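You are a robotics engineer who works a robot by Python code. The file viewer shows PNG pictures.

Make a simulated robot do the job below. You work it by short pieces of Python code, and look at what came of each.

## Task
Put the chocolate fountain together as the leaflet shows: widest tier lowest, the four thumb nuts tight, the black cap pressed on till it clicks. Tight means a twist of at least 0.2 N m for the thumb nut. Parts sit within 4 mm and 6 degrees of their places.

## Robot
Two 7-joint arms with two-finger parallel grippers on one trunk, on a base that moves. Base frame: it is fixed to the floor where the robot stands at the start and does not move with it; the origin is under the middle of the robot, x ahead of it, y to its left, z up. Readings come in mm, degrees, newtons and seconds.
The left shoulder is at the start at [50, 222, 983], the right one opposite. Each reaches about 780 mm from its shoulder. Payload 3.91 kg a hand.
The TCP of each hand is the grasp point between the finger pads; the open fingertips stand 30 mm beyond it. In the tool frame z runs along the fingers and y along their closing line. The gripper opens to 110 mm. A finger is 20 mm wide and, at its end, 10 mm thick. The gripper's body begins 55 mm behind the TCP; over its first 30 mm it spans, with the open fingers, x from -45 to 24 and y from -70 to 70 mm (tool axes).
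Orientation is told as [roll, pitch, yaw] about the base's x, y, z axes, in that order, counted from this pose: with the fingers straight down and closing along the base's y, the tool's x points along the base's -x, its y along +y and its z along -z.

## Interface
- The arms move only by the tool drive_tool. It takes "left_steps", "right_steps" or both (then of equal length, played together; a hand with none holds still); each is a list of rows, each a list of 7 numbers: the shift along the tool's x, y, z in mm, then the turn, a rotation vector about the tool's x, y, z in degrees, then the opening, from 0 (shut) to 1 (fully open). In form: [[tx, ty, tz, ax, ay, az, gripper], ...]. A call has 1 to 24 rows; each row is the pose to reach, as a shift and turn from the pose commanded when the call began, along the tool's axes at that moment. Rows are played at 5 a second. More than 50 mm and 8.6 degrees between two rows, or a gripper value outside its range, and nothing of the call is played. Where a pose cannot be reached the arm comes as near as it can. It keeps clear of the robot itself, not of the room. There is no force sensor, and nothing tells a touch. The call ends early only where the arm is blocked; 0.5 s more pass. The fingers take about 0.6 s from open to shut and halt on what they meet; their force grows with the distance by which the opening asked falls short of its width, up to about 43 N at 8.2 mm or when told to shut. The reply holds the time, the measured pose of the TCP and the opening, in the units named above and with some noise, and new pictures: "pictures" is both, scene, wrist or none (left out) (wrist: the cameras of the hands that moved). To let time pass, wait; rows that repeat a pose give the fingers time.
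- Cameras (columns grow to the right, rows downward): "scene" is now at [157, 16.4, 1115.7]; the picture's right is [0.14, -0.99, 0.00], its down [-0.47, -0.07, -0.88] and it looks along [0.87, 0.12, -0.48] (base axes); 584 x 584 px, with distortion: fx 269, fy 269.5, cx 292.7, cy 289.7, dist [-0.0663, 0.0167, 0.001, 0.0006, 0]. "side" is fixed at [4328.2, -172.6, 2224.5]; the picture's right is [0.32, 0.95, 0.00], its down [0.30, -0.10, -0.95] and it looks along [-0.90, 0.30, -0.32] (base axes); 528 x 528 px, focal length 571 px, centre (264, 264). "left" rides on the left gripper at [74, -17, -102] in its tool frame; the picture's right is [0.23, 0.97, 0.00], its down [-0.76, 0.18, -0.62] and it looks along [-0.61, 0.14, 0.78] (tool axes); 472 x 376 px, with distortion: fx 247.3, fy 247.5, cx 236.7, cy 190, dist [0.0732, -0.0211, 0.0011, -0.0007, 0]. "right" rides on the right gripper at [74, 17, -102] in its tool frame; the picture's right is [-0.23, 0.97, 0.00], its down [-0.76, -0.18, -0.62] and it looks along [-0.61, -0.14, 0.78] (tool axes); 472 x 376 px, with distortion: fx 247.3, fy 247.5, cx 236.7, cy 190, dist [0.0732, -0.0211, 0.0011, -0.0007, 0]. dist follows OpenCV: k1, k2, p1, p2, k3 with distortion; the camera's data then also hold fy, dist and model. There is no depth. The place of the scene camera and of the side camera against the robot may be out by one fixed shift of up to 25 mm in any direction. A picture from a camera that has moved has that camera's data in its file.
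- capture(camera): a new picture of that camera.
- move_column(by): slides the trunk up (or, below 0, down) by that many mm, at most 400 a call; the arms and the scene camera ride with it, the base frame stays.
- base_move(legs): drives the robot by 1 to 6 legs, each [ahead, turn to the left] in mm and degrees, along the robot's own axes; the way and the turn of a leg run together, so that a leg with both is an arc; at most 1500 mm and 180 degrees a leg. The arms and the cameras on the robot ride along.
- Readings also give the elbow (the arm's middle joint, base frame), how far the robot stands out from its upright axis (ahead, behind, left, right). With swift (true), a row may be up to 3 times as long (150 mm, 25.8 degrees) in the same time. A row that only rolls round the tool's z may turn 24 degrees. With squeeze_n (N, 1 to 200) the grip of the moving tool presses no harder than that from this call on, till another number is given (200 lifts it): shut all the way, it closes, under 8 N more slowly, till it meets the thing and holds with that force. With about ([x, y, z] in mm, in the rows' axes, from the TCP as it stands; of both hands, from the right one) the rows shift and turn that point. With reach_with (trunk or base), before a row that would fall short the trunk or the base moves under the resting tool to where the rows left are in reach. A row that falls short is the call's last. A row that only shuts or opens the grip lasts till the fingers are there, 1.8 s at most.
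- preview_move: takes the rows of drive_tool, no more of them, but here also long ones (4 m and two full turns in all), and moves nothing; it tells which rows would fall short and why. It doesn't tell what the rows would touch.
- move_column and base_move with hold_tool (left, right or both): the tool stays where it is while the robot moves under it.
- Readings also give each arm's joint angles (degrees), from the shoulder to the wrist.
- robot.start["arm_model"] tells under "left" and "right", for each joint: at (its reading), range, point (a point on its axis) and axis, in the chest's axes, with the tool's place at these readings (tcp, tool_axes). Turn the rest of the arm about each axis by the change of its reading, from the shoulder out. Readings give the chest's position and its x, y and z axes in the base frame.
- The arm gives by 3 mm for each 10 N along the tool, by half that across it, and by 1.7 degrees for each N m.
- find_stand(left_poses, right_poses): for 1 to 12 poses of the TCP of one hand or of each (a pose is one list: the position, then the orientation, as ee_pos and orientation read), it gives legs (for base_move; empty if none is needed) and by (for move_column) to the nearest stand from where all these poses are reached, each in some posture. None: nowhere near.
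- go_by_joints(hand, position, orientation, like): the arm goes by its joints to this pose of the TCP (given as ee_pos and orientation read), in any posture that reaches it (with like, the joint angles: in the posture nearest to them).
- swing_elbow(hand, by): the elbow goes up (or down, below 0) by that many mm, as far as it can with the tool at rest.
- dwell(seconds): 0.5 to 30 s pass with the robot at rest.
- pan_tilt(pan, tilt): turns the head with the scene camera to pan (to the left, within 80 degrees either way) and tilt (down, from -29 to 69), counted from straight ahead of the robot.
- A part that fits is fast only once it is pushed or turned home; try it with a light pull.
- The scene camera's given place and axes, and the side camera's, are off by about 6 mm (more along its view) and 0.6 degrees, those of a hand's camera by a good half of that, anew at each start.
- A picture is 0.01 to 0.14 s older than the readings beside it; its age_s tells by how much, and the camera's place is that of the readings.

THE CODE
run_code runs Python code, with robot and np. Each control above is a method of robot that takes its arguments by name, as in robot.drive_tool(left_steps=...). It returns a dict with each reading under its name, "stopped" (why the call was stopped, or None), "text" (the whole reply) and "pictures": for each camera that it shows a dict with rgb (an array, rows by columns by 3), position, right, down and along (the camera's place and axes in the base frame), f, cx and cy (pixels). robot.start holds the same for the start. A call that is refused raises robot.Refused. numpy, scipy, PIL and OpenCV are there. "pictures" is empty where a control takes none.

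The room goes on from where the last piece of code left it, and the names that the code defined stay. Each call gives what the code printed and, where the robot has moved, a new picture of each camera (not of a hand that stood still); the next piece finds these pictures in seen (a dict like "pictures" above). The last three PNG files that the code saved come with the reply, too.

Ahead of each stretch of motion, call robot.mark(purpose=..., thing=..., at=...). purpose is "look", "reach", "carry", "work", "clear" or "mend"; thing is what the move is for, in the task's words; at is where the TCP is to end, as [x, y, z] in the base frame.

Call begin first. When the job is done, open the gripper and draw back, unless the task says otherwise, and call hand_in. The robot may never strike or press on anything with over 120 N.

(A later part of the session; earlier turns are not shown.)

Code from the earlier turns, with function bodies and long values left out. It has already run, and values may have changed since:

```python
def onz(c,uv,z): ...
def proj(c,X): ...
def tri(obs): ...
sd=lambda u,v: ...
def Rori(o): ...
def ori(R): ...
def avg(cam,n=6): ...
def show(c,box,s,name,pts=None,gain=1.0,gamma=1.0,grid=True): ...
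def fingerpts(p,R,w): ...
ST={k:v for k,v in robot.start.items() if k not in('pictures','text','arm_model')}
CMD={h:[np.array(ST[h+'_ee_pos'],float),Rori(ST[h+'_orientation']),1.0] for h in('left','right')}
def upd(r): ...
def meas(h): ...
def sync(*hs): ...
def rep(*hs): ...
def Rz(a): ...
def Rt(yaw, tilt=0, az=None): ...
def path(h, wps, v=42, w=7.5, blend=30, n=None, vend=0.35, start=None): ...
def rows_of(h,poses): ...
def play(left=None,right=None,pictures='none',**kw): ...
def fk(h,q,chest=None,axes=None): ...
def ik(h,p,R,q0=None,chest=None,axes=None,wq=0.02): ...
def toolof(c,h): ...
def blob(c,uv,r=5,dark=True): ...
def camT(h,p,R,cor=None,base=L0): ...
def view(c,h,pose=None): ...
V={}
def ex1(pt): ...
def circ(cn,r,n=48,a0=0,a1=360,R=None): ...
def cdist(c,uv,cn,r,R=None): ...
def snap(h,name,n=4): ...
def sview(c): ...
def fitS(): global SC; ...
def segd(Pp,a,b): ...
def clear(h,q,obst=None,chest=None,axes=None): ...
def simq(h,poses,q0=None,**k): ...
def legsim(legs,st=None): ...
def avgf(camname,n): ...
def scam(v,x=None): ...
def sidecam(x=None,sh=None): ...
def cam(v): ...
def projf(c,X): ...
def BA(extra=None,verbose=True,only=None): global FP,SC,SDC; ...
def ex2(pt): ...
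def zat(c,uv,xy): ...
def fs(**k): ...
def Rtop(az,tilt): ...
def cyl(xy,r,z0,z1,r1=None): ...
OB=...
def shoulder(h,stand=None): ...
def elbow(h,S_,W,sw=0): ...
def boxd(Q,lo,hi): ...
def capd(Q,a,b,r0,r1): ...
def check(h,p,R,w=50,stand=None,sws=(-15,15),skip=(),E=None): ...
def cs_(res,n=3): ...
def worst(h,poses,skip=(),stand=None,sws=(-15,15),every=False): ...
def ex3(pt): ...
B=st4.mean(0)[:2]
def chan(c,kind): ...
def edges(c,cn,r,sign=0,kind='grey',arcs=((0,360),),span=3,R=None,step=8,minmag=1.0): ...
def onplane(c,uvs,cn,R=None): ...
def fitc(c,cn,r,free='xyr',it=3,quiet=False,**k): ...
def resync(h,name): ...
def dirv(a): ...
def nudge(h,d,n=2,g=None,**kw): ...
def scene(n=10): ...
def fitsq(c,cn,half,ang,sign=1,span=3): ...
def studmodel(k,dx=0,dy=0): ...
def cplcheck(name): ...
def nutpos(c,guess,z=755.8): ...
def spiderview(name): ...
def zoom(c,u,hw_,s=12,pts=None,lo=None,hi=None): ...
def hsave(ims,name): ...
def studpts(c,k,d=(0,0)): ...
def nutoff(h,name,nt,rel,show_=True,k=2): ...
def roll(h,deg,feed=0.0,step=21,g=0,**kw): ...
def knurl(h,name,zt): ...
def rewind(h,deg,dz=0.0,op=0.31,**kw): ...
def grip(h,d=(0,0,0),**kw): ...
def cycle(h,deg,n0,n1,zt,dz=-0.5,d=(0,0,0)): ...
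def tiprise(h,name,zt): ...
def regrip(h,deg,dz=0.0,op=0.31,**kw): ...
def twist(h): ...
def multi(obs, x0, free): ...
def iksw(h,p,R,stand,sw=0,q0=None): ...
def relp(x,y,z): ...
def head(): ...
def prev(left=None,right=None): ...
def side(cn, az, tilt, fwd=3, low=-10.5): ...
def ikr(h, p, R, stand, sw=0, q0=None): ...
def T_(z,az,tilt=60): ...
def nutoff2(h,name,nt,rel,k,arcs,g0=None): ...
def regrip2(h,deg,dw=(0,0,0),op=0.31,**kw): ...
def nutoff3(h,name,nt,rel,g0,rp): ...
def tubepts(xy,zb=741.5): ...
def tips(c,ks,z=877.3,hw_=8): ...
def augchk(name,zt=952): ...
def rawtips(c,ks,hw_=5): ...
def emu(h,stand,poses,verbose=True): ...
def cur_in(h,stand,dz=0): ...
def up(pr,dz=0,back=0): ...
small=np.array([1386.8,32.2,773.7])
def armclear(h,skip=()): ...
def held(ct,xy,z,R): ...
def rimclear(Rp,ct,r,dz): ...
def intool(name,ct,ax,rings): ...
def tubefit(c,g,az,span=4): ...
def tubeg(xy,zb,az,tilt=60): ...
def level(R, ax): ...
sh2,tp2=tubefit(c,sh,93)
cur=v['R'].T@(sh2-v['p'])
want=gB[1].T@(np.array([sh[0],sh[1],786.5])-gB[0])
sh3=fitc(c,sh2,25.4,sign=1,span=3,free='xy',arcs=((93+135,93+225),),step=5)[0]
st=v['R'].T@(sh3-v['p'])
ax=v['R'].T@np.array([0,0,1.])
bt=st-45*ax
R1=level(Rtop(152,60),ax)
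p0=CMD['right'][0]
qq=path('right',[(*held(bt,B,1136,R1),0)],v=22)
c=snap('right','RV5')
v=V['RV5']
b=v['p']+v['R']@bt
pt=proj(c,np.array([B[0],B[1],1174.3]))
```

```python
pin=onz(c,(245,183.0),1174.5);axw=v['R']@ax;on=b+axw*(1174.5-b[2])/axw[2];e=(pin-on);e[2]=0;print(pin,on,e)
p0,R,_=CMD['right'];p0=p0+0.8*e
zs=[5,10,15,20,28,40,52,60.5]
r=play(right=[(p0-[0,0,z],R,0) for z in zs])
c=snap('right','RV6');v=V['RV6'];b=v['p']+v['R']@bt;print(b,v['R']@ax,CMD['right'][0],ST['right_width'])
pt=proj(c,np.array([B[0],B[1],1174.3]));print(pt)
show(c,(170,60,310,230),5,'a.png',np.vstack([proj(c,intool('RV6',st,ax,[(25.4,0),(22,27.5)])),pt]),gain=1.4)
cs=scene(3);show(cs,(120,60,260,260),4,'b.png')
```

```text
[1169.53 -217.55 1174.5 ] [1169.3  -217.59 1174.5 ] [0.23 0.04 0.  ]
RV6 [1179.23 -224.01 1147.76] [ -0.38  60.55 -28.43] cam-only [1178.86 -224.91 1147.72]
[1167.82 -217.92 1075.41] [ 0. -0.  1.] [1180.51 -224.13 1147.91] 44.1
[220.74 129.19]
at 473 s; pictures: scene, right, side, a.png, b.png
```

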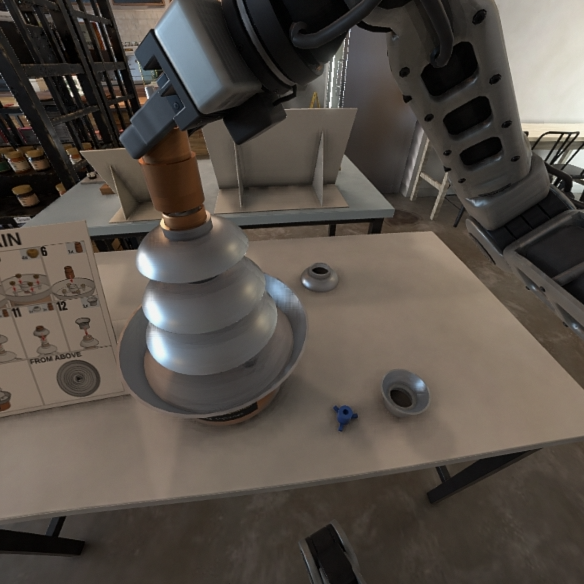

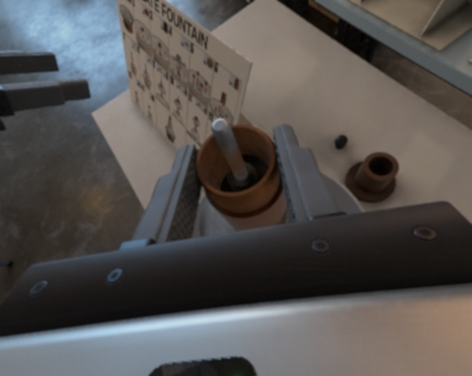

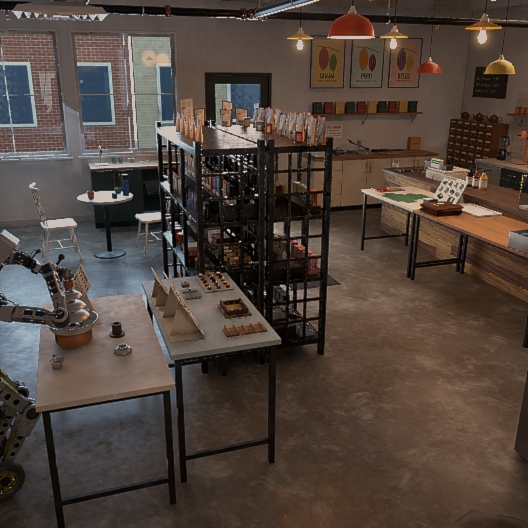

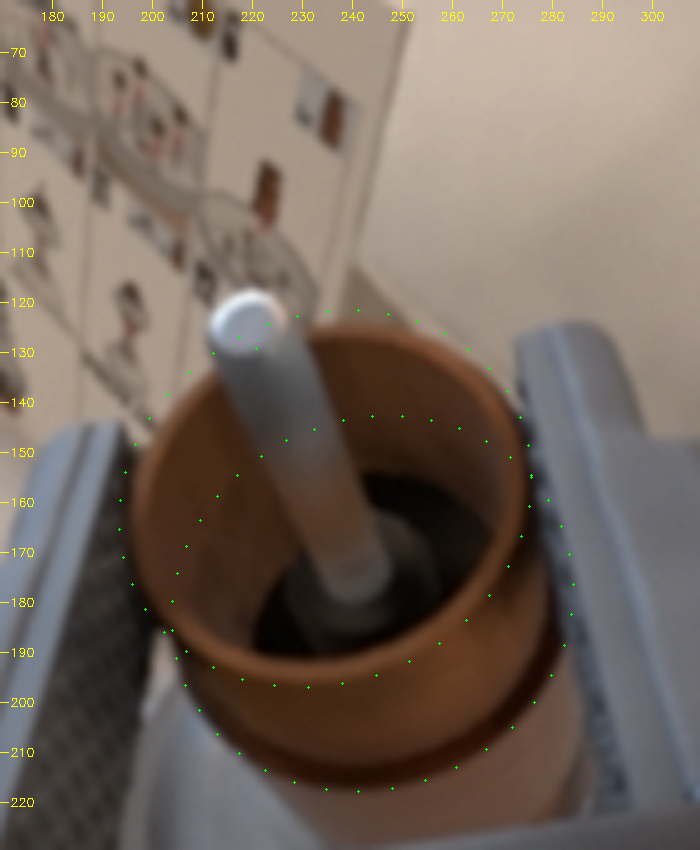

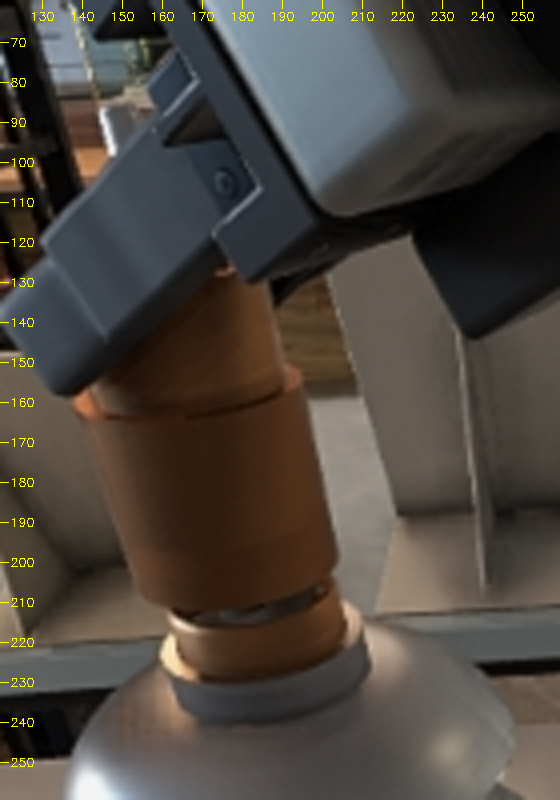

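```python
pin=onz(c,(219,124.0),1174.5);pb=onz(c,(241.5,174.5),1126.5);axw=v['R']@ax
print(pin,b+axw*(1174.5-b[2])/axw[2],pb,b+axw*(1126.5-b[2])/axw[2])
sh4=fitc(c,v['p']+v['R']@st,25.4,sign=1,span=3,free='xy',arcs=((152+135,152+225),),step=5)[0]
print(v['R'].T@(sh4-v['p']),st)
pts=np.vstack([proj(cs,circ(b,25.4,40)),proj(cs,circ([B[0],B[1],1069],22,40)),proj(cs,circ([B[0],B[1],1054],26,40))])
show(cs,(140,180,230,250),10,'b.png',pts,gain=1.3)
```

```text
[1166.66 -217.33 1174.5 ] [1168.25 -217.99 1174.5 ] [1168.55 -217.8  1126.5 ] [1168.04 -217.96 1126.5 ]
circle [1167.93 -218.   1120.41] r 25.40 n 18 rms 0.11
[-17.53   0.06  24.59] [-17.55   0.15  24.55]
at 473 s; pictures: b.png
```

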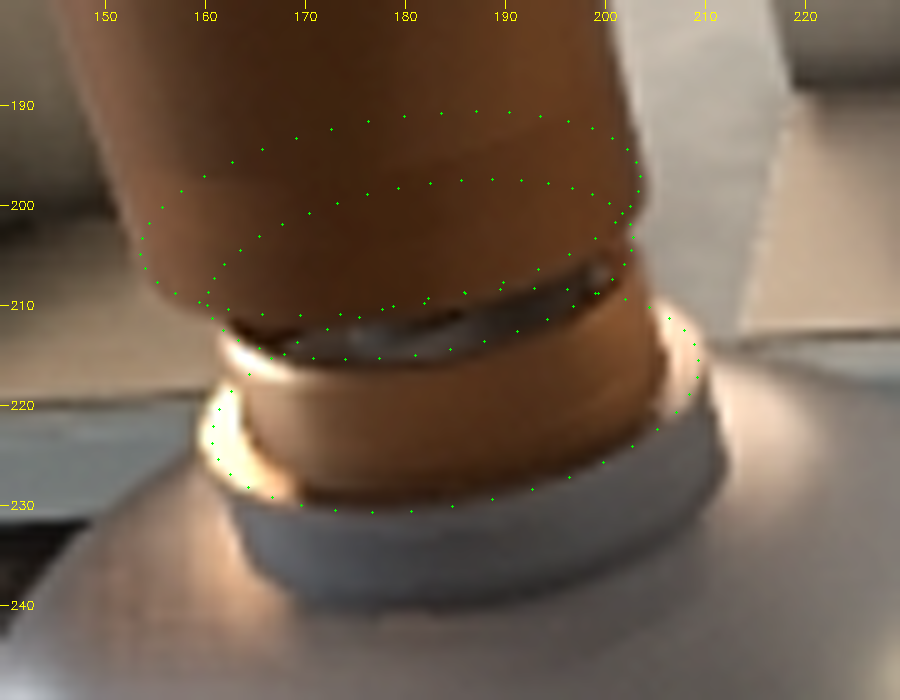

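```python
p0,R,_=CMD['right'];p0=p0+np.array([1.2,-0.2,0])
zs=[1.5,4,7,11,16,20,23]
r=play(right=[(p0-[0,0,z],R,0) for z in zs])
c=snap('right','RV7');v=V['RV7'];b=v['p']+v['R']@bt;print(b,v['R']@ax,CMD['right'][0],ST['right_width'])
sh4=fitc(c,v['p']+v['R']@st,25.4,sign=1,span=3,free='xy',arcs=((152+135,152+225),),step=5)[0]
print(v['R'].T@(sh4-v['p']),st)
cs=scene(3);show(cs,(120,100,260,280),5,'b.png',gain=1.2)
```

```text
RV7 [1180.   -223.88 1126.74] [ -0.23  60.65 -28.23] cam-only [1179.   -223.15 1127.07]
[1168.51 -217.65 1054.41] [ 0.01 -0.    1.  ] [1181.71 -224.33 1124.91] 44.1
circle [1168.69 -217.83 1099.41] r 25.40 n 18 rms 0.06
[-17.53   0.07  24.58] [-17.55   0.15  24.55]
at 475 s; pictures: scene, right, side, b.png
```

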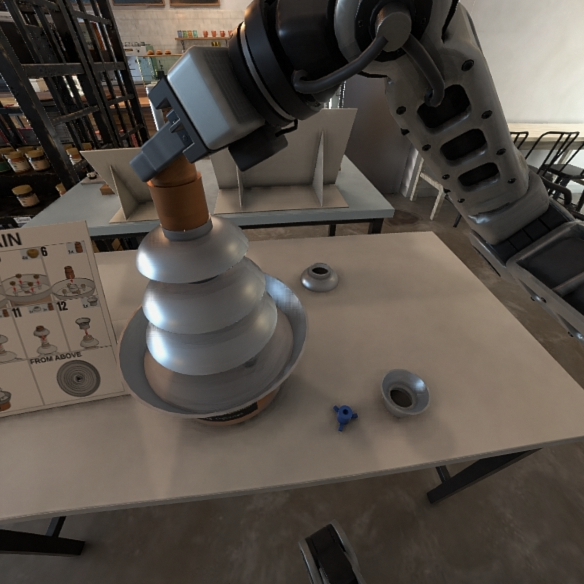

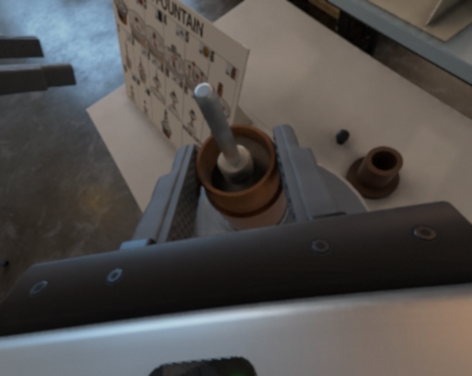

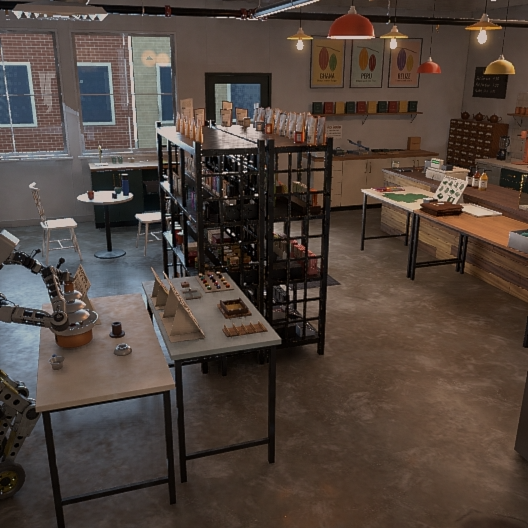

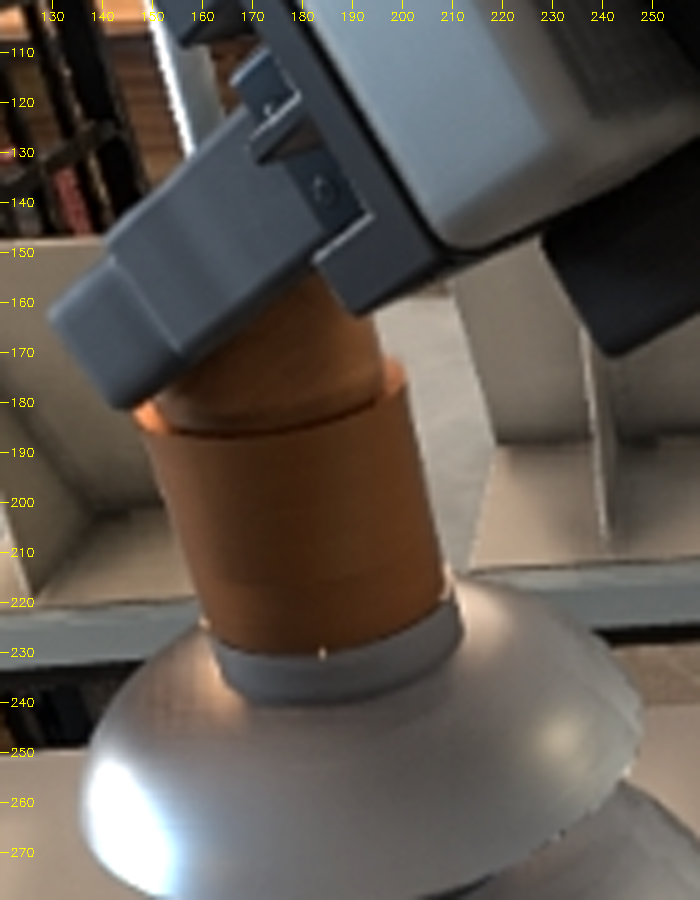

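```python
OB['tube4']=np.r_[cyl(B,25.4,1054,1099),cyl(B,22,1099,1126.5)]
p0,R,_=CMD['right'];bk=-dirv(152)
rel=[(p0+[-0.8,0.2,2.3],R,0.66)]
azS=105
gS=side(small,azS,60,5,-10.3);preS=gS[0]-28*dirv(azS)+[0,0,38]
qq=path('right',[(p0+58*bk+[0,0,26],R,0.66),([1370,-150,1060],Rtop(122,60),0.68),([1405,-70,900],Rtop(110,60),0.7),(preS,gS[1],0.7)],v=46,blend=40,start=rel[0])
worst('right',rel+qq,every=True);print(prev(right=rel+qq)['text'])
```

```text
0 [1181. -224. 1127.] d305 pitch62 tube4:fing 13 auger2:fing 18 tube3:fing 38
1 [1203. -236. 1137.] d291 pitch63 tube4:fing 16 auger2:fing 19 tube3:fing 48
2 [1238. -244. 1144.] d274 pitch63 tube4:fing 30 auger2:fing 34 tube3:fing 63
3 [1270. -224. 1126.] d263 pitch62 tube4:fing 33 auger2:fing 37 tube3:fing 54
4 [1302. -201. 1105.] d258 pitch62 tube4:fing 52 auger2:fing 59 tier3:fing 60
5 [1333. -177. 1084.] d258 pitch61 tier3:fing 67 tube4:fing 87 tube3:fing 91
6 [1363. -154. 1062.] d262 pitch60 tier3:fing 90 tier2:fing 110 tube4:fing 121
7 [1377. -134. 1027.] d272 pitch57 tier3:fing 103 tier2:fing 106 bowl:fing 126
8 [1386. -114.  988.] d286 pitch53 bowl:fing 95 tier2:fing 105 tier3:body 111
9 [1394.  -94.  949.] d307 pitch50 bowl:body 72 tier1:body 106 tier2:body 109
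10 [1402.  -74.  910.] d332 pitch46 bowl:body 55 tier1:body 106 tier2:body 119
11 [1403.  -49.  874.] d365 pitch42 bowl:body 56 small:fing 81 tier1:body 110
12 [1399.  -21.  839.] d402 pitch39 small:fing 39 bowl:body 57 table 87
13 [1398.  -10.  825.] d418 pitch37 small:fing 23 bowl:body 59 table 73
d 258..418 pitch 63 | tube4:fing 13@0 auger2:fing 18@0 small:fing 23@13 tube3:fing 38@0 tier3:fing 51@0
PREVIEW every row is in reach
every row is in reach
at 475 s; pictures: scene, side
```

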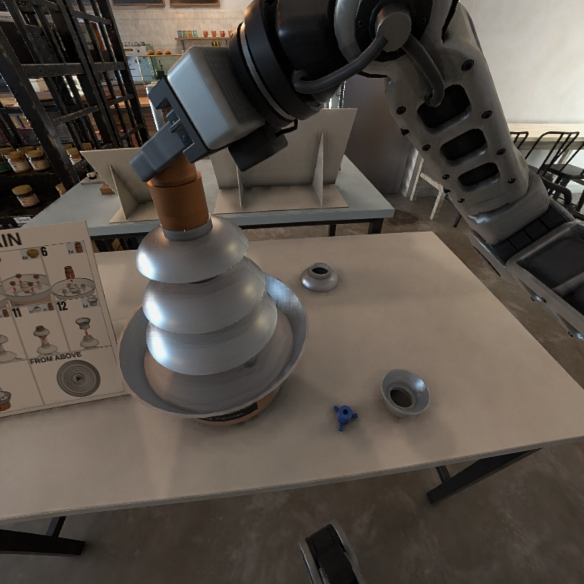

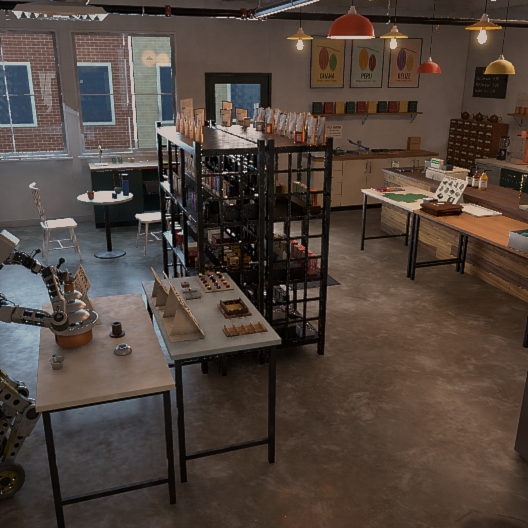

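```python
print(ST['right_elbow'],shoulder('right'))
p,Rm=meas('right');W=p-190*Rm[:,2]
best=min(range(-180,180,2),key=lambda s:np.linalg.norm(elbow('right',shoulder('right'),W,s)[0]-ST['right_elbow']));print(best,elbow('right',shoulder('right'),W,best)[0])
for sw in (best,-60,-75,-90):
    print(sw);worst('right',rel+qq+[(gS[0],gS[1],.6)],skip=('tube4','auger2','tube3','tier3','small'),sws=(sw,))
print(ST['right_joints'] if 'right_joints' in ST else ST.keys())
```

```text
[1548.9, -268.9, 1037.5] [1458.52 -547.15 1097.11]
-32 [1550.94 -269.54 1040.6 ]
-32
d 258..459 pitch 78 | table 35@14 crown:fore 55@14 bowl:body 55@10 tube2:fing 94@0 bowl:fing 95@8
-60
d 258..459 pitch 101 | crown:fore 10@14 table 35@14 bowl:body 55@10 crown:upper 77@8 tube2:fing 94@0
-75
d 258..459 pitch 113 | crown:fore -7@14 crown:upper 21@7 table 35@14 bowl:upper 43@0 bowl:body 55@10
-90
d 258..459 pitch 123 | crown:fore -13@14 crown:upper -5@7 bowl:upper 6@0 table 35@14 tier1:upper 44@0
dict_keys(['stopped', 'time', 'left_ee_pos', 'left_orientation', 'left_width', 'left_joint angles', 'left_elbow', 'right_ee_pos', 'right_orientation', 'right_width', 'right_joint angles', 'right_elbow', 'trunk travel left (down, up)', 'robot x, y, heading', 'stands out', 'chest position', 'chest axes', 'head pan, tilt', "left joints allow a turn about the tool's z of", "right joints allow a turn about the tool's z of", 'cut short'])
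at 475 s; pictures: none, as the robot has not moved
```

```python
robot.mark(purpose='clear',thing='tube',at=[float(x) for x in p0+58*bk+[0,0,26]])
r=play(right=rel)
robot.mark(purpose='reach',thing='smallest tier',at=[float(x) for x in gS[0]])
r=play(right=qq)
c=snap('right','RS1');armclear('right',skip=('small',))
sm=fitc(c,small,22.8,sign=1,span=5,free='xy',step=6)[0]
rim=fitc(c,[sm[0],sm[1],743],51,sign=0,span=4,free='xyr',step=6)[0] if False else None
show(c,(120,40,380,280),3,'a.png',np.vstack([proj(c,circ(sm,22.8,40)),proj(c,circ(sm,26,40)),proj(c,circ([sm[0],sm[1],743],51,60))]))
cs=scene(3);show(cs,(120,60,260,280),4,'b.png',gain=1.2)
```

```text
RS1 [1395.83   -7.13  825.08] [ -0.38  60.11 -75.05] cam-only [1396.46   -6.06  825.55]
elbow [1581.6 -412.3  855.9] d420 pitch45 crown:fore 39 bowl:body 58 table 72 tier1:body 113 forearm-table 49
circle [1385.72   32.69  773.7 ] r 22.80 n 57 rms 0.95
at 478 s; pictures: scene, right, side, a.png, b.png
```

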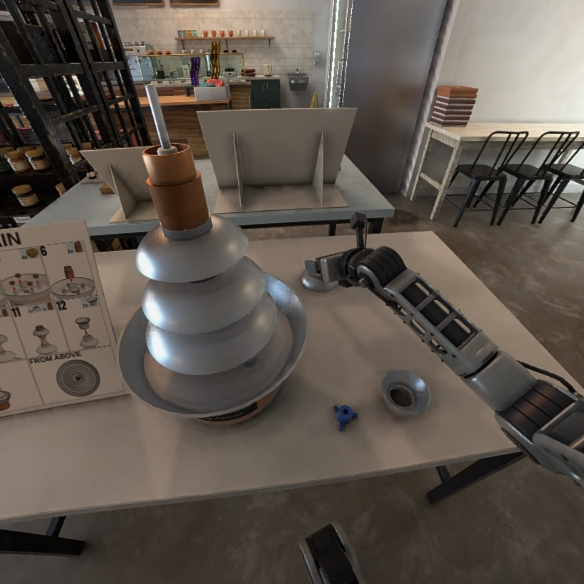

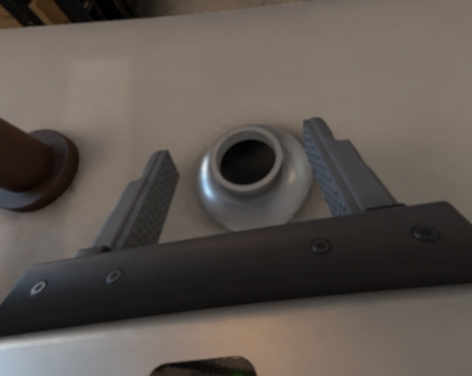

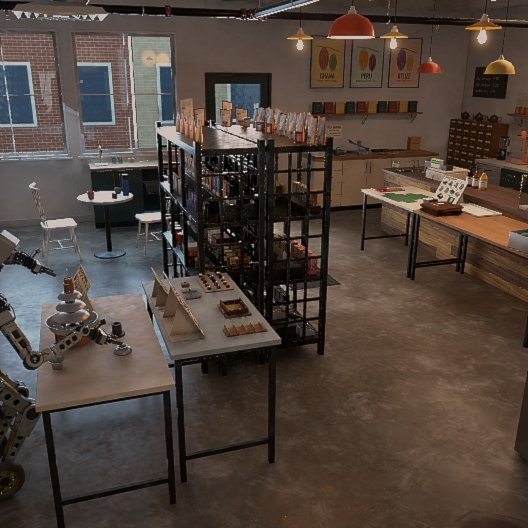

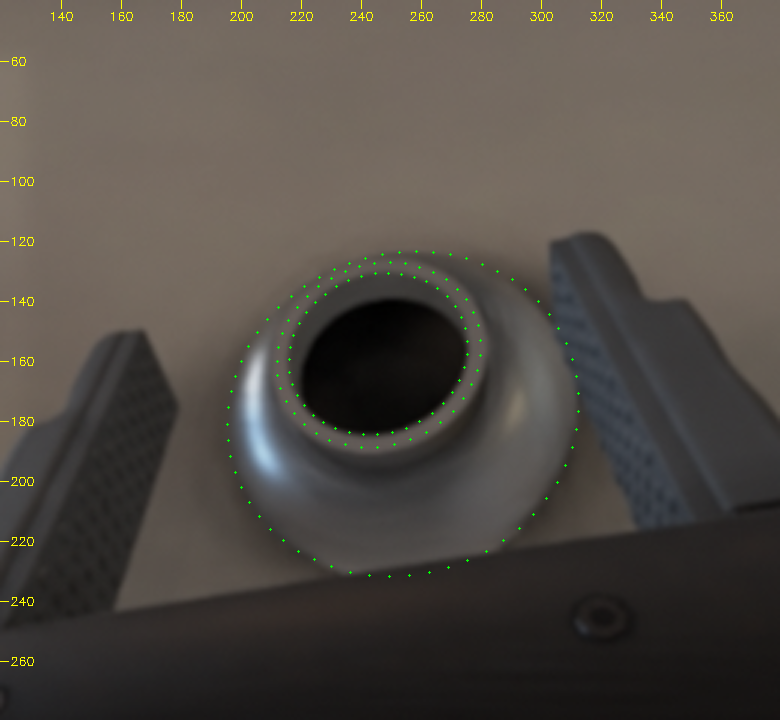

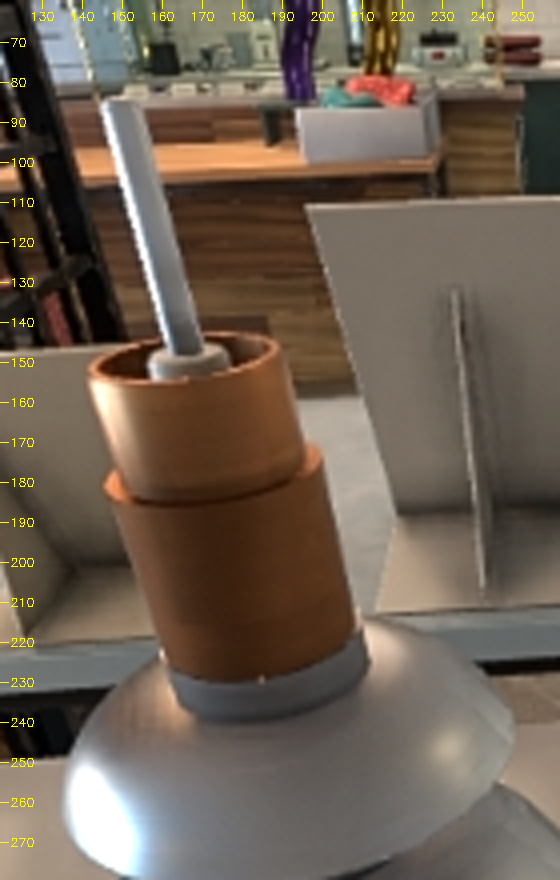

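```python
for rr,sg,arc in ((22.8,1,(105+110,105+250)),(22.8,1,(105-60,105+60)),(26.5,-1,(105+110,105+250)),(26.5,-1,(105-60,105+60))):
    fitc(c,sm,rr,sign=sg,span=2.5,free='xy',arcs=(arc,),step=5)
x=fitc(c,sm,26.5,sign=-1,span=2.5,free='xyr',step=5)
show(c,(195,110,300,210),8,'a.png',np.vstack([x[2],proj(c,circ(x[0],22.8,40))]),gain=1.8)
p,Rm=meas('right');W=p-190*Rm[:,2]
best=min(range(-180,180,2),key=lambda s:np.linalg.norm(elbow('right',shoulder('right'),W,s)[0]-ST['right_elbow']));print(best,elbow('right',shoulder('right'),W,best)[0],ST['chest position'],ST['right_joint angles'])
for sw in (best,best-8,best+20): worst('right',[(gS[0],gS[1],.6)],skip=('small',),sws=(sw,))
```

```text
circle [1385.87   32.56  773.7 ] r 22.80 n 28 rms 0.10
circle [1385.68   32.83  773.7 ] r 22.80 n 24 rms 0.06
circle [1386.18   31.45  773.7 ] r 26.50 n 28 rms 0.23
circle [1385.97   33.    773.7 ] r 26.50 n 24 rms 0.36
circle [1386.09   32.24  773.7 ] r 27.17 n 72 rms 0.21
-52 [1577.94 -412.47  858.67] [1262.8, -663.6, 1096.2] [16.5, 32.6, -11.6, 96.7, -163.8, 48.1, 22.0]
d 459..459 pitch 36 | crown:fore 22@0 table 35@0 bowl:body 72@0 blue:fore 115@0 tier1:body 128@0
d 459..459 pitch 38 | crown:fore 10@0 table 35@0 bowl:body 72@0 blue:fore 101@0 tier1:body 128@0
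d 459..459 pitch 33 | table 35@0 crown:fore 55@0 bowl:body 72@0 tier1:body 128@0 nuts:body 138@0
at 478 s; pictures: a.png
```

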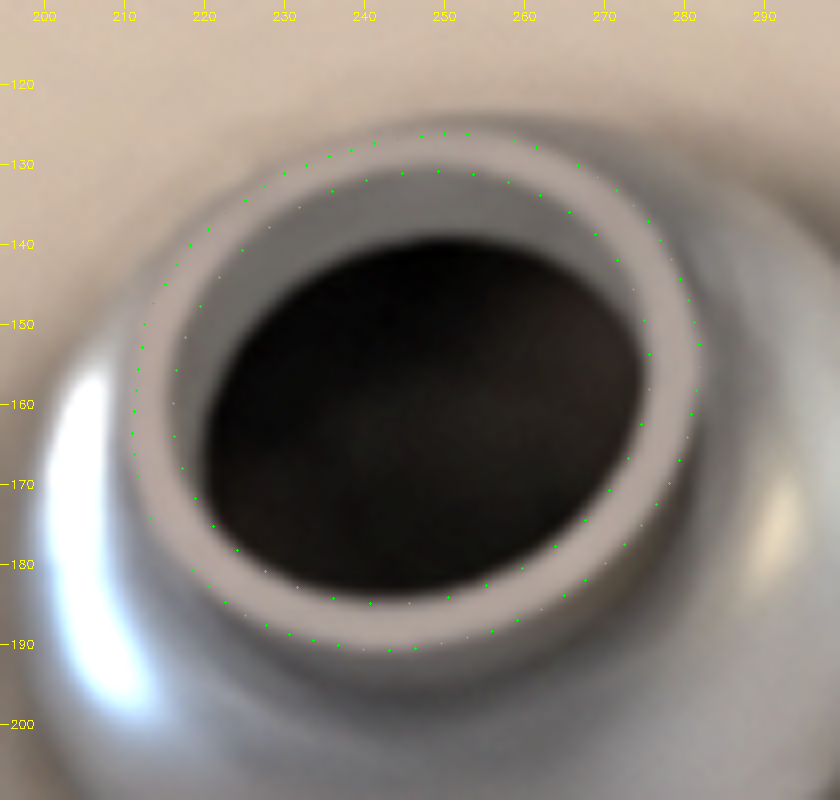

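```python
r=upd(robot.swing_elbow(hand='right',by=55));print(r.get('stopped'),ST['right_elbow'])
c=snap('right','RS1');resync('right','RS1')
sm=fitc(c,sm,22.8,sign=1,span=3,free='xy',arcs=((215,355),(45,165)),step=5)[0]
gS=side(sm,azS,60,5,-10.3)
qq=path('right',[(gS[0]-8*dirv(azS)+[0,0,9],gS[1],0.66),(gS[0],gS[1],0.64)],v=22,blend=10)
r=play(right=qq)
c=snap('right','RS2');armclear('right',skip=('small',))
sm2=fitc(c,sm,22.8,sign=1,span=3,free='xy',arcs=((215,355),(45,165)),step=5)[0]
v=V['RS2'];cur=v['R'].T@(sm2-v['p']);want=gS[1].T@(sm-gS[0]);print(cur,want,cur-want)
show(c,(120,40,380,280),3,'a.png',np.vstack([proj(c,circ(sm2,22.8,40)),proj(c,circ(sm2,27.1,40))]),gain=1.4)
```

```text
None [1581.6, -412.3, 855.9]
RS1 [1395.43   -7.2   825.4 ] [ -0.43  60.23 -75.15] cam-only [1396.06   -6.11  825.9 ]
circle [1385.95   32.84  773.7 ] r 22.80 n 52 rms 0.17
RS2 [1396.52   -7.96  822.69] [ -0.6   59.89 -75.32] cam-only [1396.04   -7.82  822.08]
elbow [1571.3 -416.7  855.4] d420 pitch44 crown:fore 36 bowl:body 60 table 71 tier1:body 115 forearm-table 49
circle [1386.18   31.85  773.7 ] r 22.80 n 52 rms 0.25
[-21.75   0.72  60.16] [-3.58 -0.   20.52] [-18.17   0.72  39.64]
at 480 s; pictures: scene, side, a.png
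```

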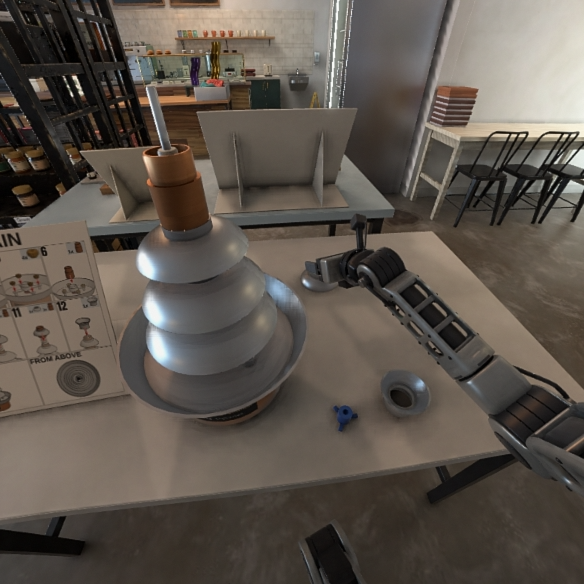

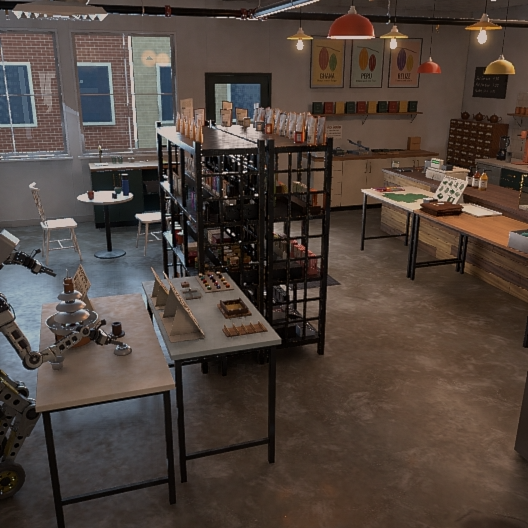

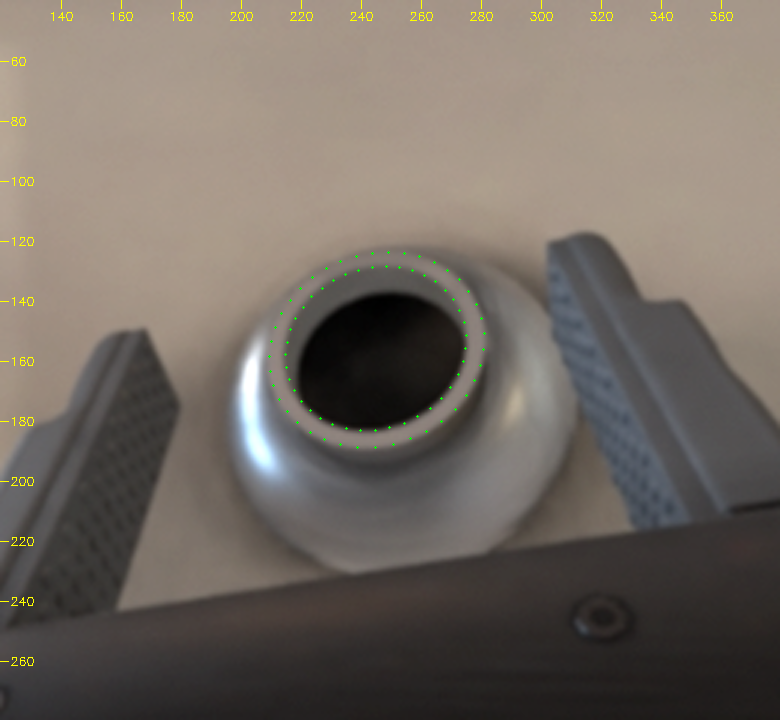

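```python
print(r['text']);print(robot.start['arm_model']['right'])
```

```text
time: 479.8
left_ee_pos: [902.8, -319.5, 1086.2]
left_orientation: [-0.1, 54.7, -76.9]
left_width: 66.0
left_joint angles: [107.7, 71.9, -84.5, 136.3, 61.9, -74.6, -116.3]
left_elbow: [738.4, -670.2, 1131.4]
right_ee_pos: [1397.0, -8.1, 823.3]
right_orientation: [-0.7, 59.9, -75.5]
right_width: 76.3
right_joint angles: [16.0, 30.5, -9.5, 96.2, -163.5, 48.5, 19.1]
right_elbow: [1571.3, -416.7, 855.4]
right hand out of reach, approached as far as the arm can: row 1 (row 1: joint 5 at its end (1 is at the shoulder); short by 7.0 mm and 0.0 degrees)
right joints allow a turn about the tool's z of: [170.0, -200.0]
trunk travel left (down, up): [-338.0, 145.0]
robot x, y, heading: [1258.6, -665.2, 108.1]
stands out: [615.0, 293.0, 559.0, 436.0]
chest position: [1262.8, -663.6, 1097.0]
chest axes: [[-0.311, 0.9504, 0.0], [-0.9504, -0.311, 0.0], [0.0, 0.0, 1.0]]
head pan, tilt: [-25.0, 42.0]
{'at': [102.1, 36.64, -72.95, 82.29, -82.88, 115.16, -131.3], 'range': [[-66.0, 170.0], [-23.0, 147.0], [-147.0, 147.0], [2.0, 144.0], [-164.0, 164.0], [-115.0, 115.0], [-172.0, 172.0]], 'point': [[50.0, -157.8, 0.0], [50.0, -222.2, 0.0], [120.0, -275.5, 15.0], [293.4, -384.5, 58.2], [362.7, -335.7, 99.6], [479.6, -202.5, 182.9], [479.6, -202.5, 127.9]], 'axis': [[0.0, -1.0, 0.0], [0.2096, 0.0, -0.9778], [0.7845, -0.5968, 0.1682], [-0.3715, -0.2352, 0.8982], [0.5973, 0.6801, 0.4251], [-0.7514, 0.6599, 0.0], [0.0, 0.0, -1.0]], 'slides': [False, False, False, False, False, False, False], 'tcp': [479.6, -202.5, -7.1], 'tool_axes': [[-1.0, -0.0001, 0.0], [-0.0001, 1.0, 0.0], [0.0, 0.0, -1.0]]}
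at 480 s; pictures: none, as the robot has not moved
```

```python
ch=ST['chest position'];stand=(ch[0],ch[1],head(),ch[2]);q0=ST['right_joint angles']
for az in (105,115,125,135):
    g=side(sm,az,60,5,-10.3)
    print('az',az,'near',ik('right',g[0],g[1])[0].round(0))
    for sw in (-55,-45,-35,-25):
        print('  ',sw,ikr('right',g[0],g[1],stand,sw,q0),cs_(check('right',g[0],g[1],66,sws=(sw,),skip=('small',)),3))
```

```text
az 105 near [  19.   24.   -7.   84. -163.   42.    9.]
   -55 (array([  19.,   24.,   -8.,   85., -164.,   42.,   11.]), 460, 1.7, 19) d460 pitch37 crown:fore 18 table 35 bowl:body 72
   -45 (array([  19.,   26.,  -10.,   85., -164.,   41.,   14.]), 460, 1.7, 43) d460 pitch35 crown:fore 34 table 35 bowl:body 72
   -35 (array([  20.,   27.,  -11.,   85., -164.,   41.,   16.]), 460, 1.8, 68) d460 pitch33 table 35 crown:fore 50 bowl:body 72
   -25 (array([  20.,   28.,  -13.,   85., -164.,   40.,   18.]), 460, 1.9, 93) d460 pitch32 table 35 crown:fore 66 bowl:body 72
az 115 near [  21.   35.  -17.   82. -145.   35.    3.]
   -55 (array([  20.,   29.,   -9.,   82., -145.,   38.,   -5.]), 468, 0.0, 0) d468 pitch35 crown:fore 25 table 35 bowl:body 86
   -45 (array([  22.,   36.,  -18.,   82., -145.,   34.,    5.]), 468, 0.0, 0) d468 pitch31 table 35 crown:fore 43 bowl:body 86
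   -35 (array([  25.,   42.,  -27.,   82., -146.,   31.,   15.]), 468, 0.0, 0) d468 pitch27 table 35 crown:fore 59 bowl:body 86
   -25 (array([  30.,   47.,  -39.,   82., -149.,   27.,   26.]), 468, 0.0, 0) d468 pitch24 table 35 crown:fore 75 bowl:body 86
az 125 near [  22.   34.  -12.   77. -123.   37.  -24.]
   -55 (array([  22.,   31.,   -7.,   77., -125.,   41.,  -28.]), 483, 0.0, 0) d483 pitch38 table 35 crown:fore 35 bowl:body 103
   -45 (array([  23.,   37.,  -16.,   77., -122.,   35.,  -22.]), 483, 0.0, 0) d483 pitch33 table 35 crown:fore 53 bowl:body 103
   -35 (array([  26.,   42.,  -25.,   77., -119.,   30.,  -16.]), 483, 0.0, 0) d483 pitch28 table 35 crown:fore 70 bowl:body 103
   -25 (array([  30.,   48.,  -36.,   77., -117.,   24.,  -10.]), 483, 0.0, 0) d483 pitch23 table 35 crown:fore 86 bowl:body 103
az 135 near [  25.   28.    0.   70. -114.   51.  -50.]
   -55 (array([  25.,   32.,   -6.,   70., -109.,   47.,  -47.]), 504, 0.0, 0) d504 pitch45 table 35 crown:fore 46 bowl:body 118
   -45 (array([  27.,   37.,  -15.,   70., -102.,   41.,  -45.]), 504, 0.0, 0) d504 pitch40 table 35 crown:fore 64 bowl:body 118
   -35 (array([ 29.,  42., -25.,  70., -95.,  35., -44.]), 504, 0.0, 0) d504 pitch35 table 35 crown:fore 82 bowl:body 118
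   -25 (array([ 33.,  47., -36.,  70., -87.,  29., -44.]), 504, 0.0, 0) d504 pitch30 table 35 crown:fore 98 bowl:body 118
at 480 s; pictures: none, as the robot has not moved
```

```python
resync('right','RS2');CMD['right'][2]=0.7
azS=123;gS=side(sm,azS,60,5,-10.3)
qq=path('right',[(gS[0]-11*dirv(azS)+[0,0,15],gS[1],0.67),(gS[0],gS[1],0.64)],v=20,w=7,blend=10)
worst('right',qq,sws=(-55,),every=True);t=prev(right=qq)['text'];print(t)
if 'every row' in t:
    r=play(right=qq)
    c=snap('right','RS3');armclear('right',skip=('small',));print(ST['right_joint angles'])
    sm2=fitc(c,sm,22.8,sign=1,span=3,free='xy',arcs=((azS+110,azS+250),(azS-60,azS+60)),step=5)[0]
    v=V['RS3'];cur=v['R'].T@(sm2-v['p']);want=gS[1].T@(sm-gS[0]);print(cur,want,cur-want)
    show(c,(120,40,380,280),3,'a.png',np.vstack([proj(c,circ(sm2,22.8,40)),proj(c,circ(sm2,27.1,40))]),gain=1.4)
```

```text
0 [1397.   -4.  818.] d429 pitch42 small:fing 17 crown:fore 35 table 66
1 [1399.    2.  811.] d443 pitch40 small:fing 11 crown:fore 37 table 59
2 [1400.    8.  804.] d460 pitch40 small:fing 7 crown:fore 39 table 52
3 [1397.   16.  793.] d475 pitch38 small:fing -2 crown:fore 36 table 40
4 [1395.   19.  787.] d480 pitch37 small:fing -5 crown:fore 33 table 35
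d 429..480 pitch 42 | small:fing -5@4 crown:fore 33@4 table 35@4 bowl:body 68@0 tier1:body 123@0
PREVIEW every row is in reach
every row is in reach
RS3 [1394.07   19.07  787.46] [  0.5   59.93 -56.67] cam-only [1393.54   18.73  786.92]
elbow [1601.  -380.7  893.5] d479 pitch29 table 35 crown:fore 63 bowl:body 99 holder:fing 139 forearm-table 86
[24.2, 40.6, -22.5, 78.6, -125.7, 31.2, -11.3]
circle [1385.73   32.49  773.7 ] r 22.80 n 52 rms 0.46
[-4.    0.23 20.57] [-3.58 -0.   20.52] [-0.42  0.23  0.05]
at 481 s; pictures: scene, right, side, a.png
```

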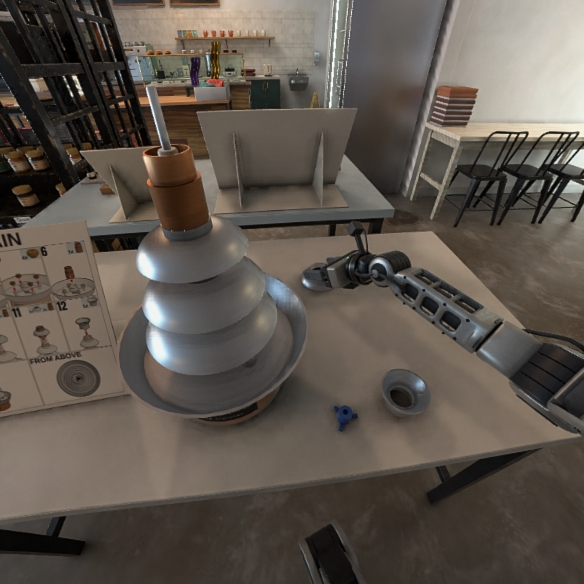

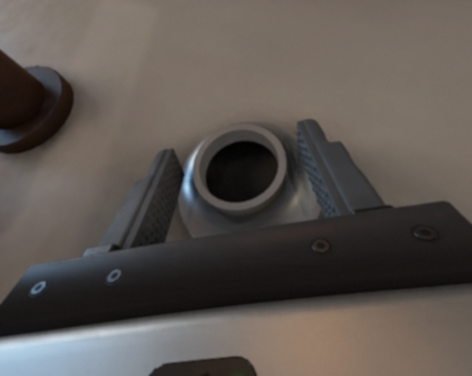

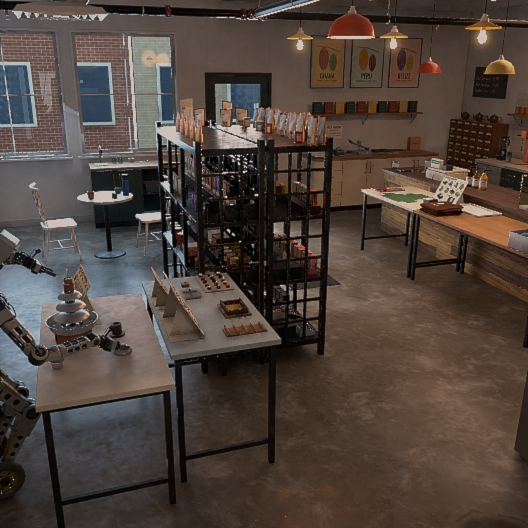

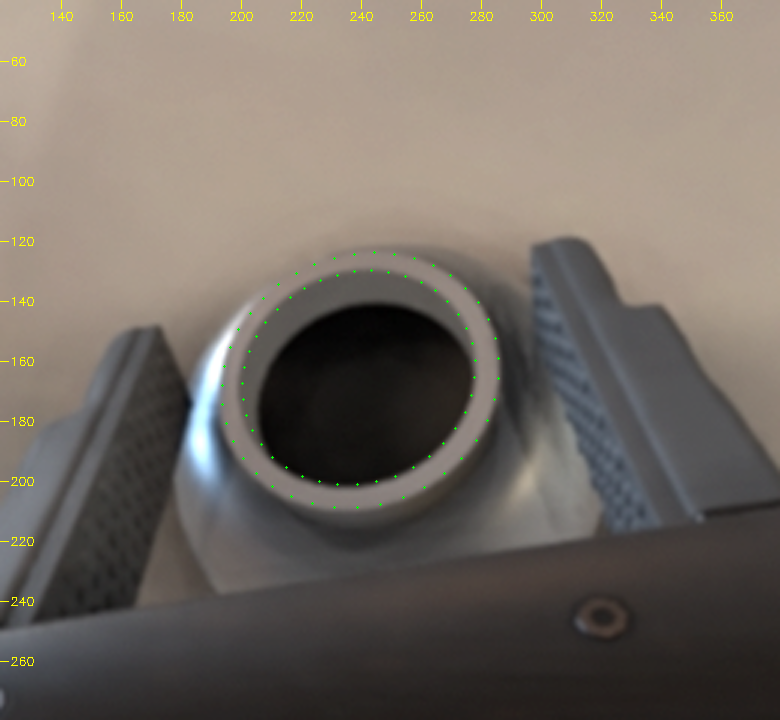

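```python
r=grip('right',(0,0.2,0.5))
print(ST['right_width'])
c=snap('right','RS4');v=V['RS4']
arcs=((azS+110,azS+250),(azS-60,azS+60))
sm3=fitc(c,sm2,22.8,sign=1,span=3,free='xy',arcs=arcs,step=5)[0]
sm3z=fitc(c,sm2,22.8,sign=1,span=3,free='xyz',arcs=arcs,step=5)[0]
ct=v['R'].T@(sm3-v['p']);ax=v['R'].T@np.array([0,0,1.]);print(ct,v['R'].T@(sm3z-v['p']),ax)
show(c,(120,40,380,280),3,'a.png',proj(c,intool('RS4',ct,ax,[(22.8,0),(27.1,0),(51,-31),(22.8,-12.5)])),gain=1.4)
```

```text
51.7
RS4 [1394.06   19.57  788.62] [  0.33  60.21 -56.84] cam-only [1393.63   20.14  789.25]
circle [1385.97   32.41  773.7 ] r 22.80 n 52 rms 0.45
circle [1386.48   31.56  775.51] r 22.80 n 50 rms 0.19
[-5.41  0.13 20.58] [-4.34  0.1  18.83] [ 0.87  0.   -0.5 ]
at 482 s; pictures: scene, right, side, a.png
```

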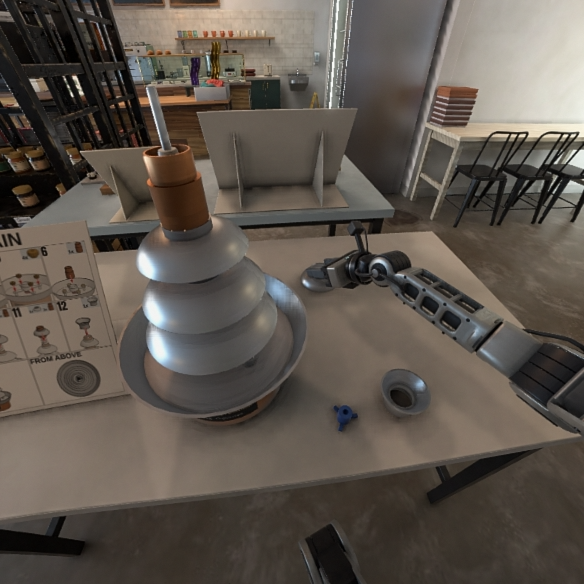

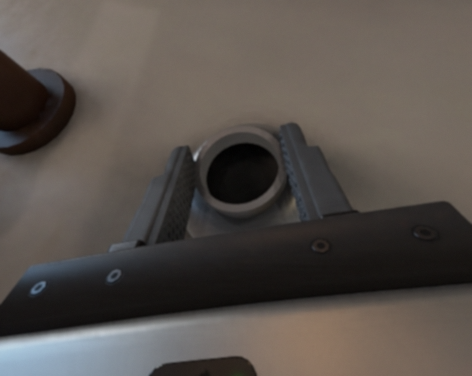

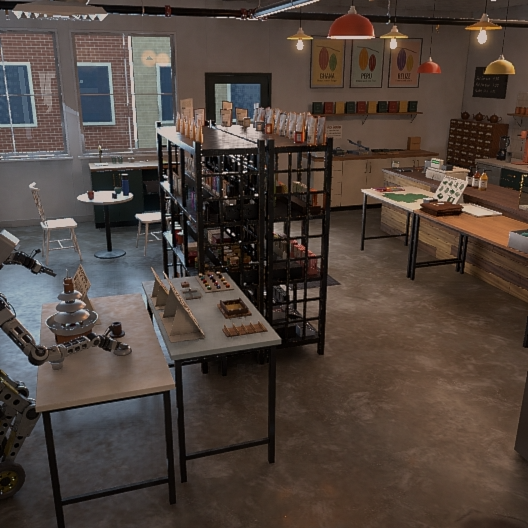

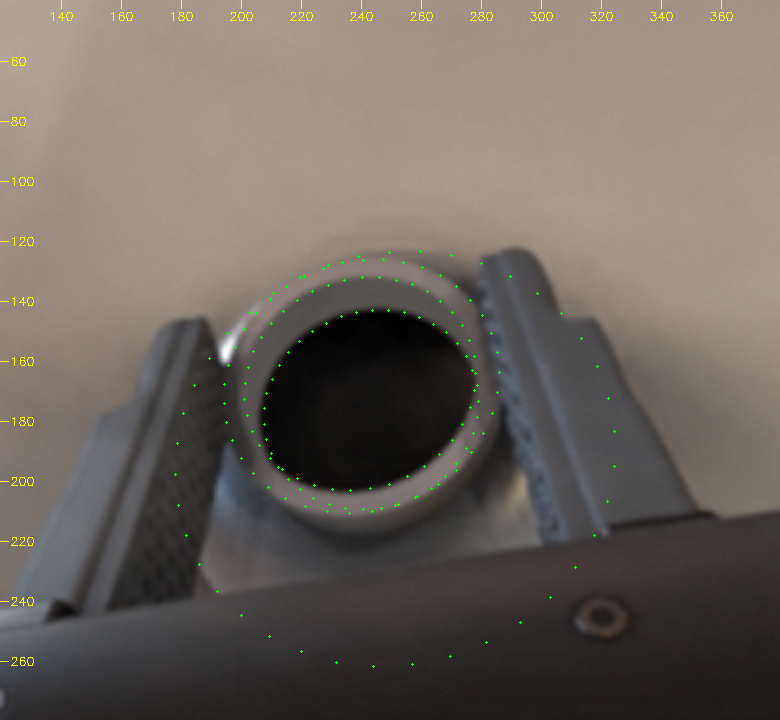

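```python
ct=np.array([-5.0,0.1,19.9]);OB.pop('small',None)
R1=level(Rtop(152,60),ax);p0=CMD['right'][0]
qq=path('right',[(p0+[0,0,70],None,0),([1385,-40,1090],Rtop(130,60),0),([1285,-155,1262],Rtop(142,60),0),(*held(ct,B,1228,R1),0)],v=44,blend=45)
worst('right',qq,sws=(-45,-15));t=prev(right=qq)['text'];print(t)
for p,R,g in qq: b=p+R@ct;print(b.round(0),round(np.hypot(*(b[:2]-B[:2]))))
if 'every row' in t:
    robot.mark(purpose='carry',thing='smallest tier',at=[float(x) for x in held(ct,B,1111.5,R1)[0]])
    r=play(right=qq)
    c=snap('right','RS5');v=V['RS5'];print(ST['right_width'],v['p']+v['R']@ct,v['R']@ax,ST['right_joint angles'])
    show(c,(120,40,380,280),3,'a.png',np.vstack([proj(c,intool('RS5',ct,ax,[(22.8,0),(27.1,0),(51,-31),(22.8,-12.5)])),proj(c,np.array([B[0],B[1],1174.3]))]),gain=1.2)
```

```text
d 366..470 pitch 94 | auger2:fing 44@16 table 59@0 crown:fore 63@0 tube4:fing 92@16 bowl:body 96@2
PREVIEW every row is in reach
every row is in reach
[1387.   32.  798.] 332
[1386.   31.  839.] 330
[1385.   23.  880.] 323
[1383.   12.  920.] 314
[1381.    2.  960.] 305
[1379.   -9. 1001.] 296
[1377.  -20. 1041.] 288
[1371.  -33. 1079.] 274
[1354.  -53. 1111.] 248
[1336.  -74. 1142.] 220
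[1317.  -95. 1174.] 192
[1299. -117. 1205.] 165
[1280. -138. 1234.] 136
[1252. -161. 1243.] 100
[1217. -185. 1237.] 59
[1183. -209. 1231.] 17
[1169. -218. 1228.] 0
RS5 [1181.08 -227.79 1240.59] [  0.8   60.06 -27.54] cam-only [1180.75 -227.28 1240.09]
51.7 [1168.18 -220.64 1226.33] [-0. -0.  1.] [88.2, 25.7, -32.7, 110.7, -108.4, 94.6, 29.3]
at 486 s; pictures: scene, right, side, a.png
```

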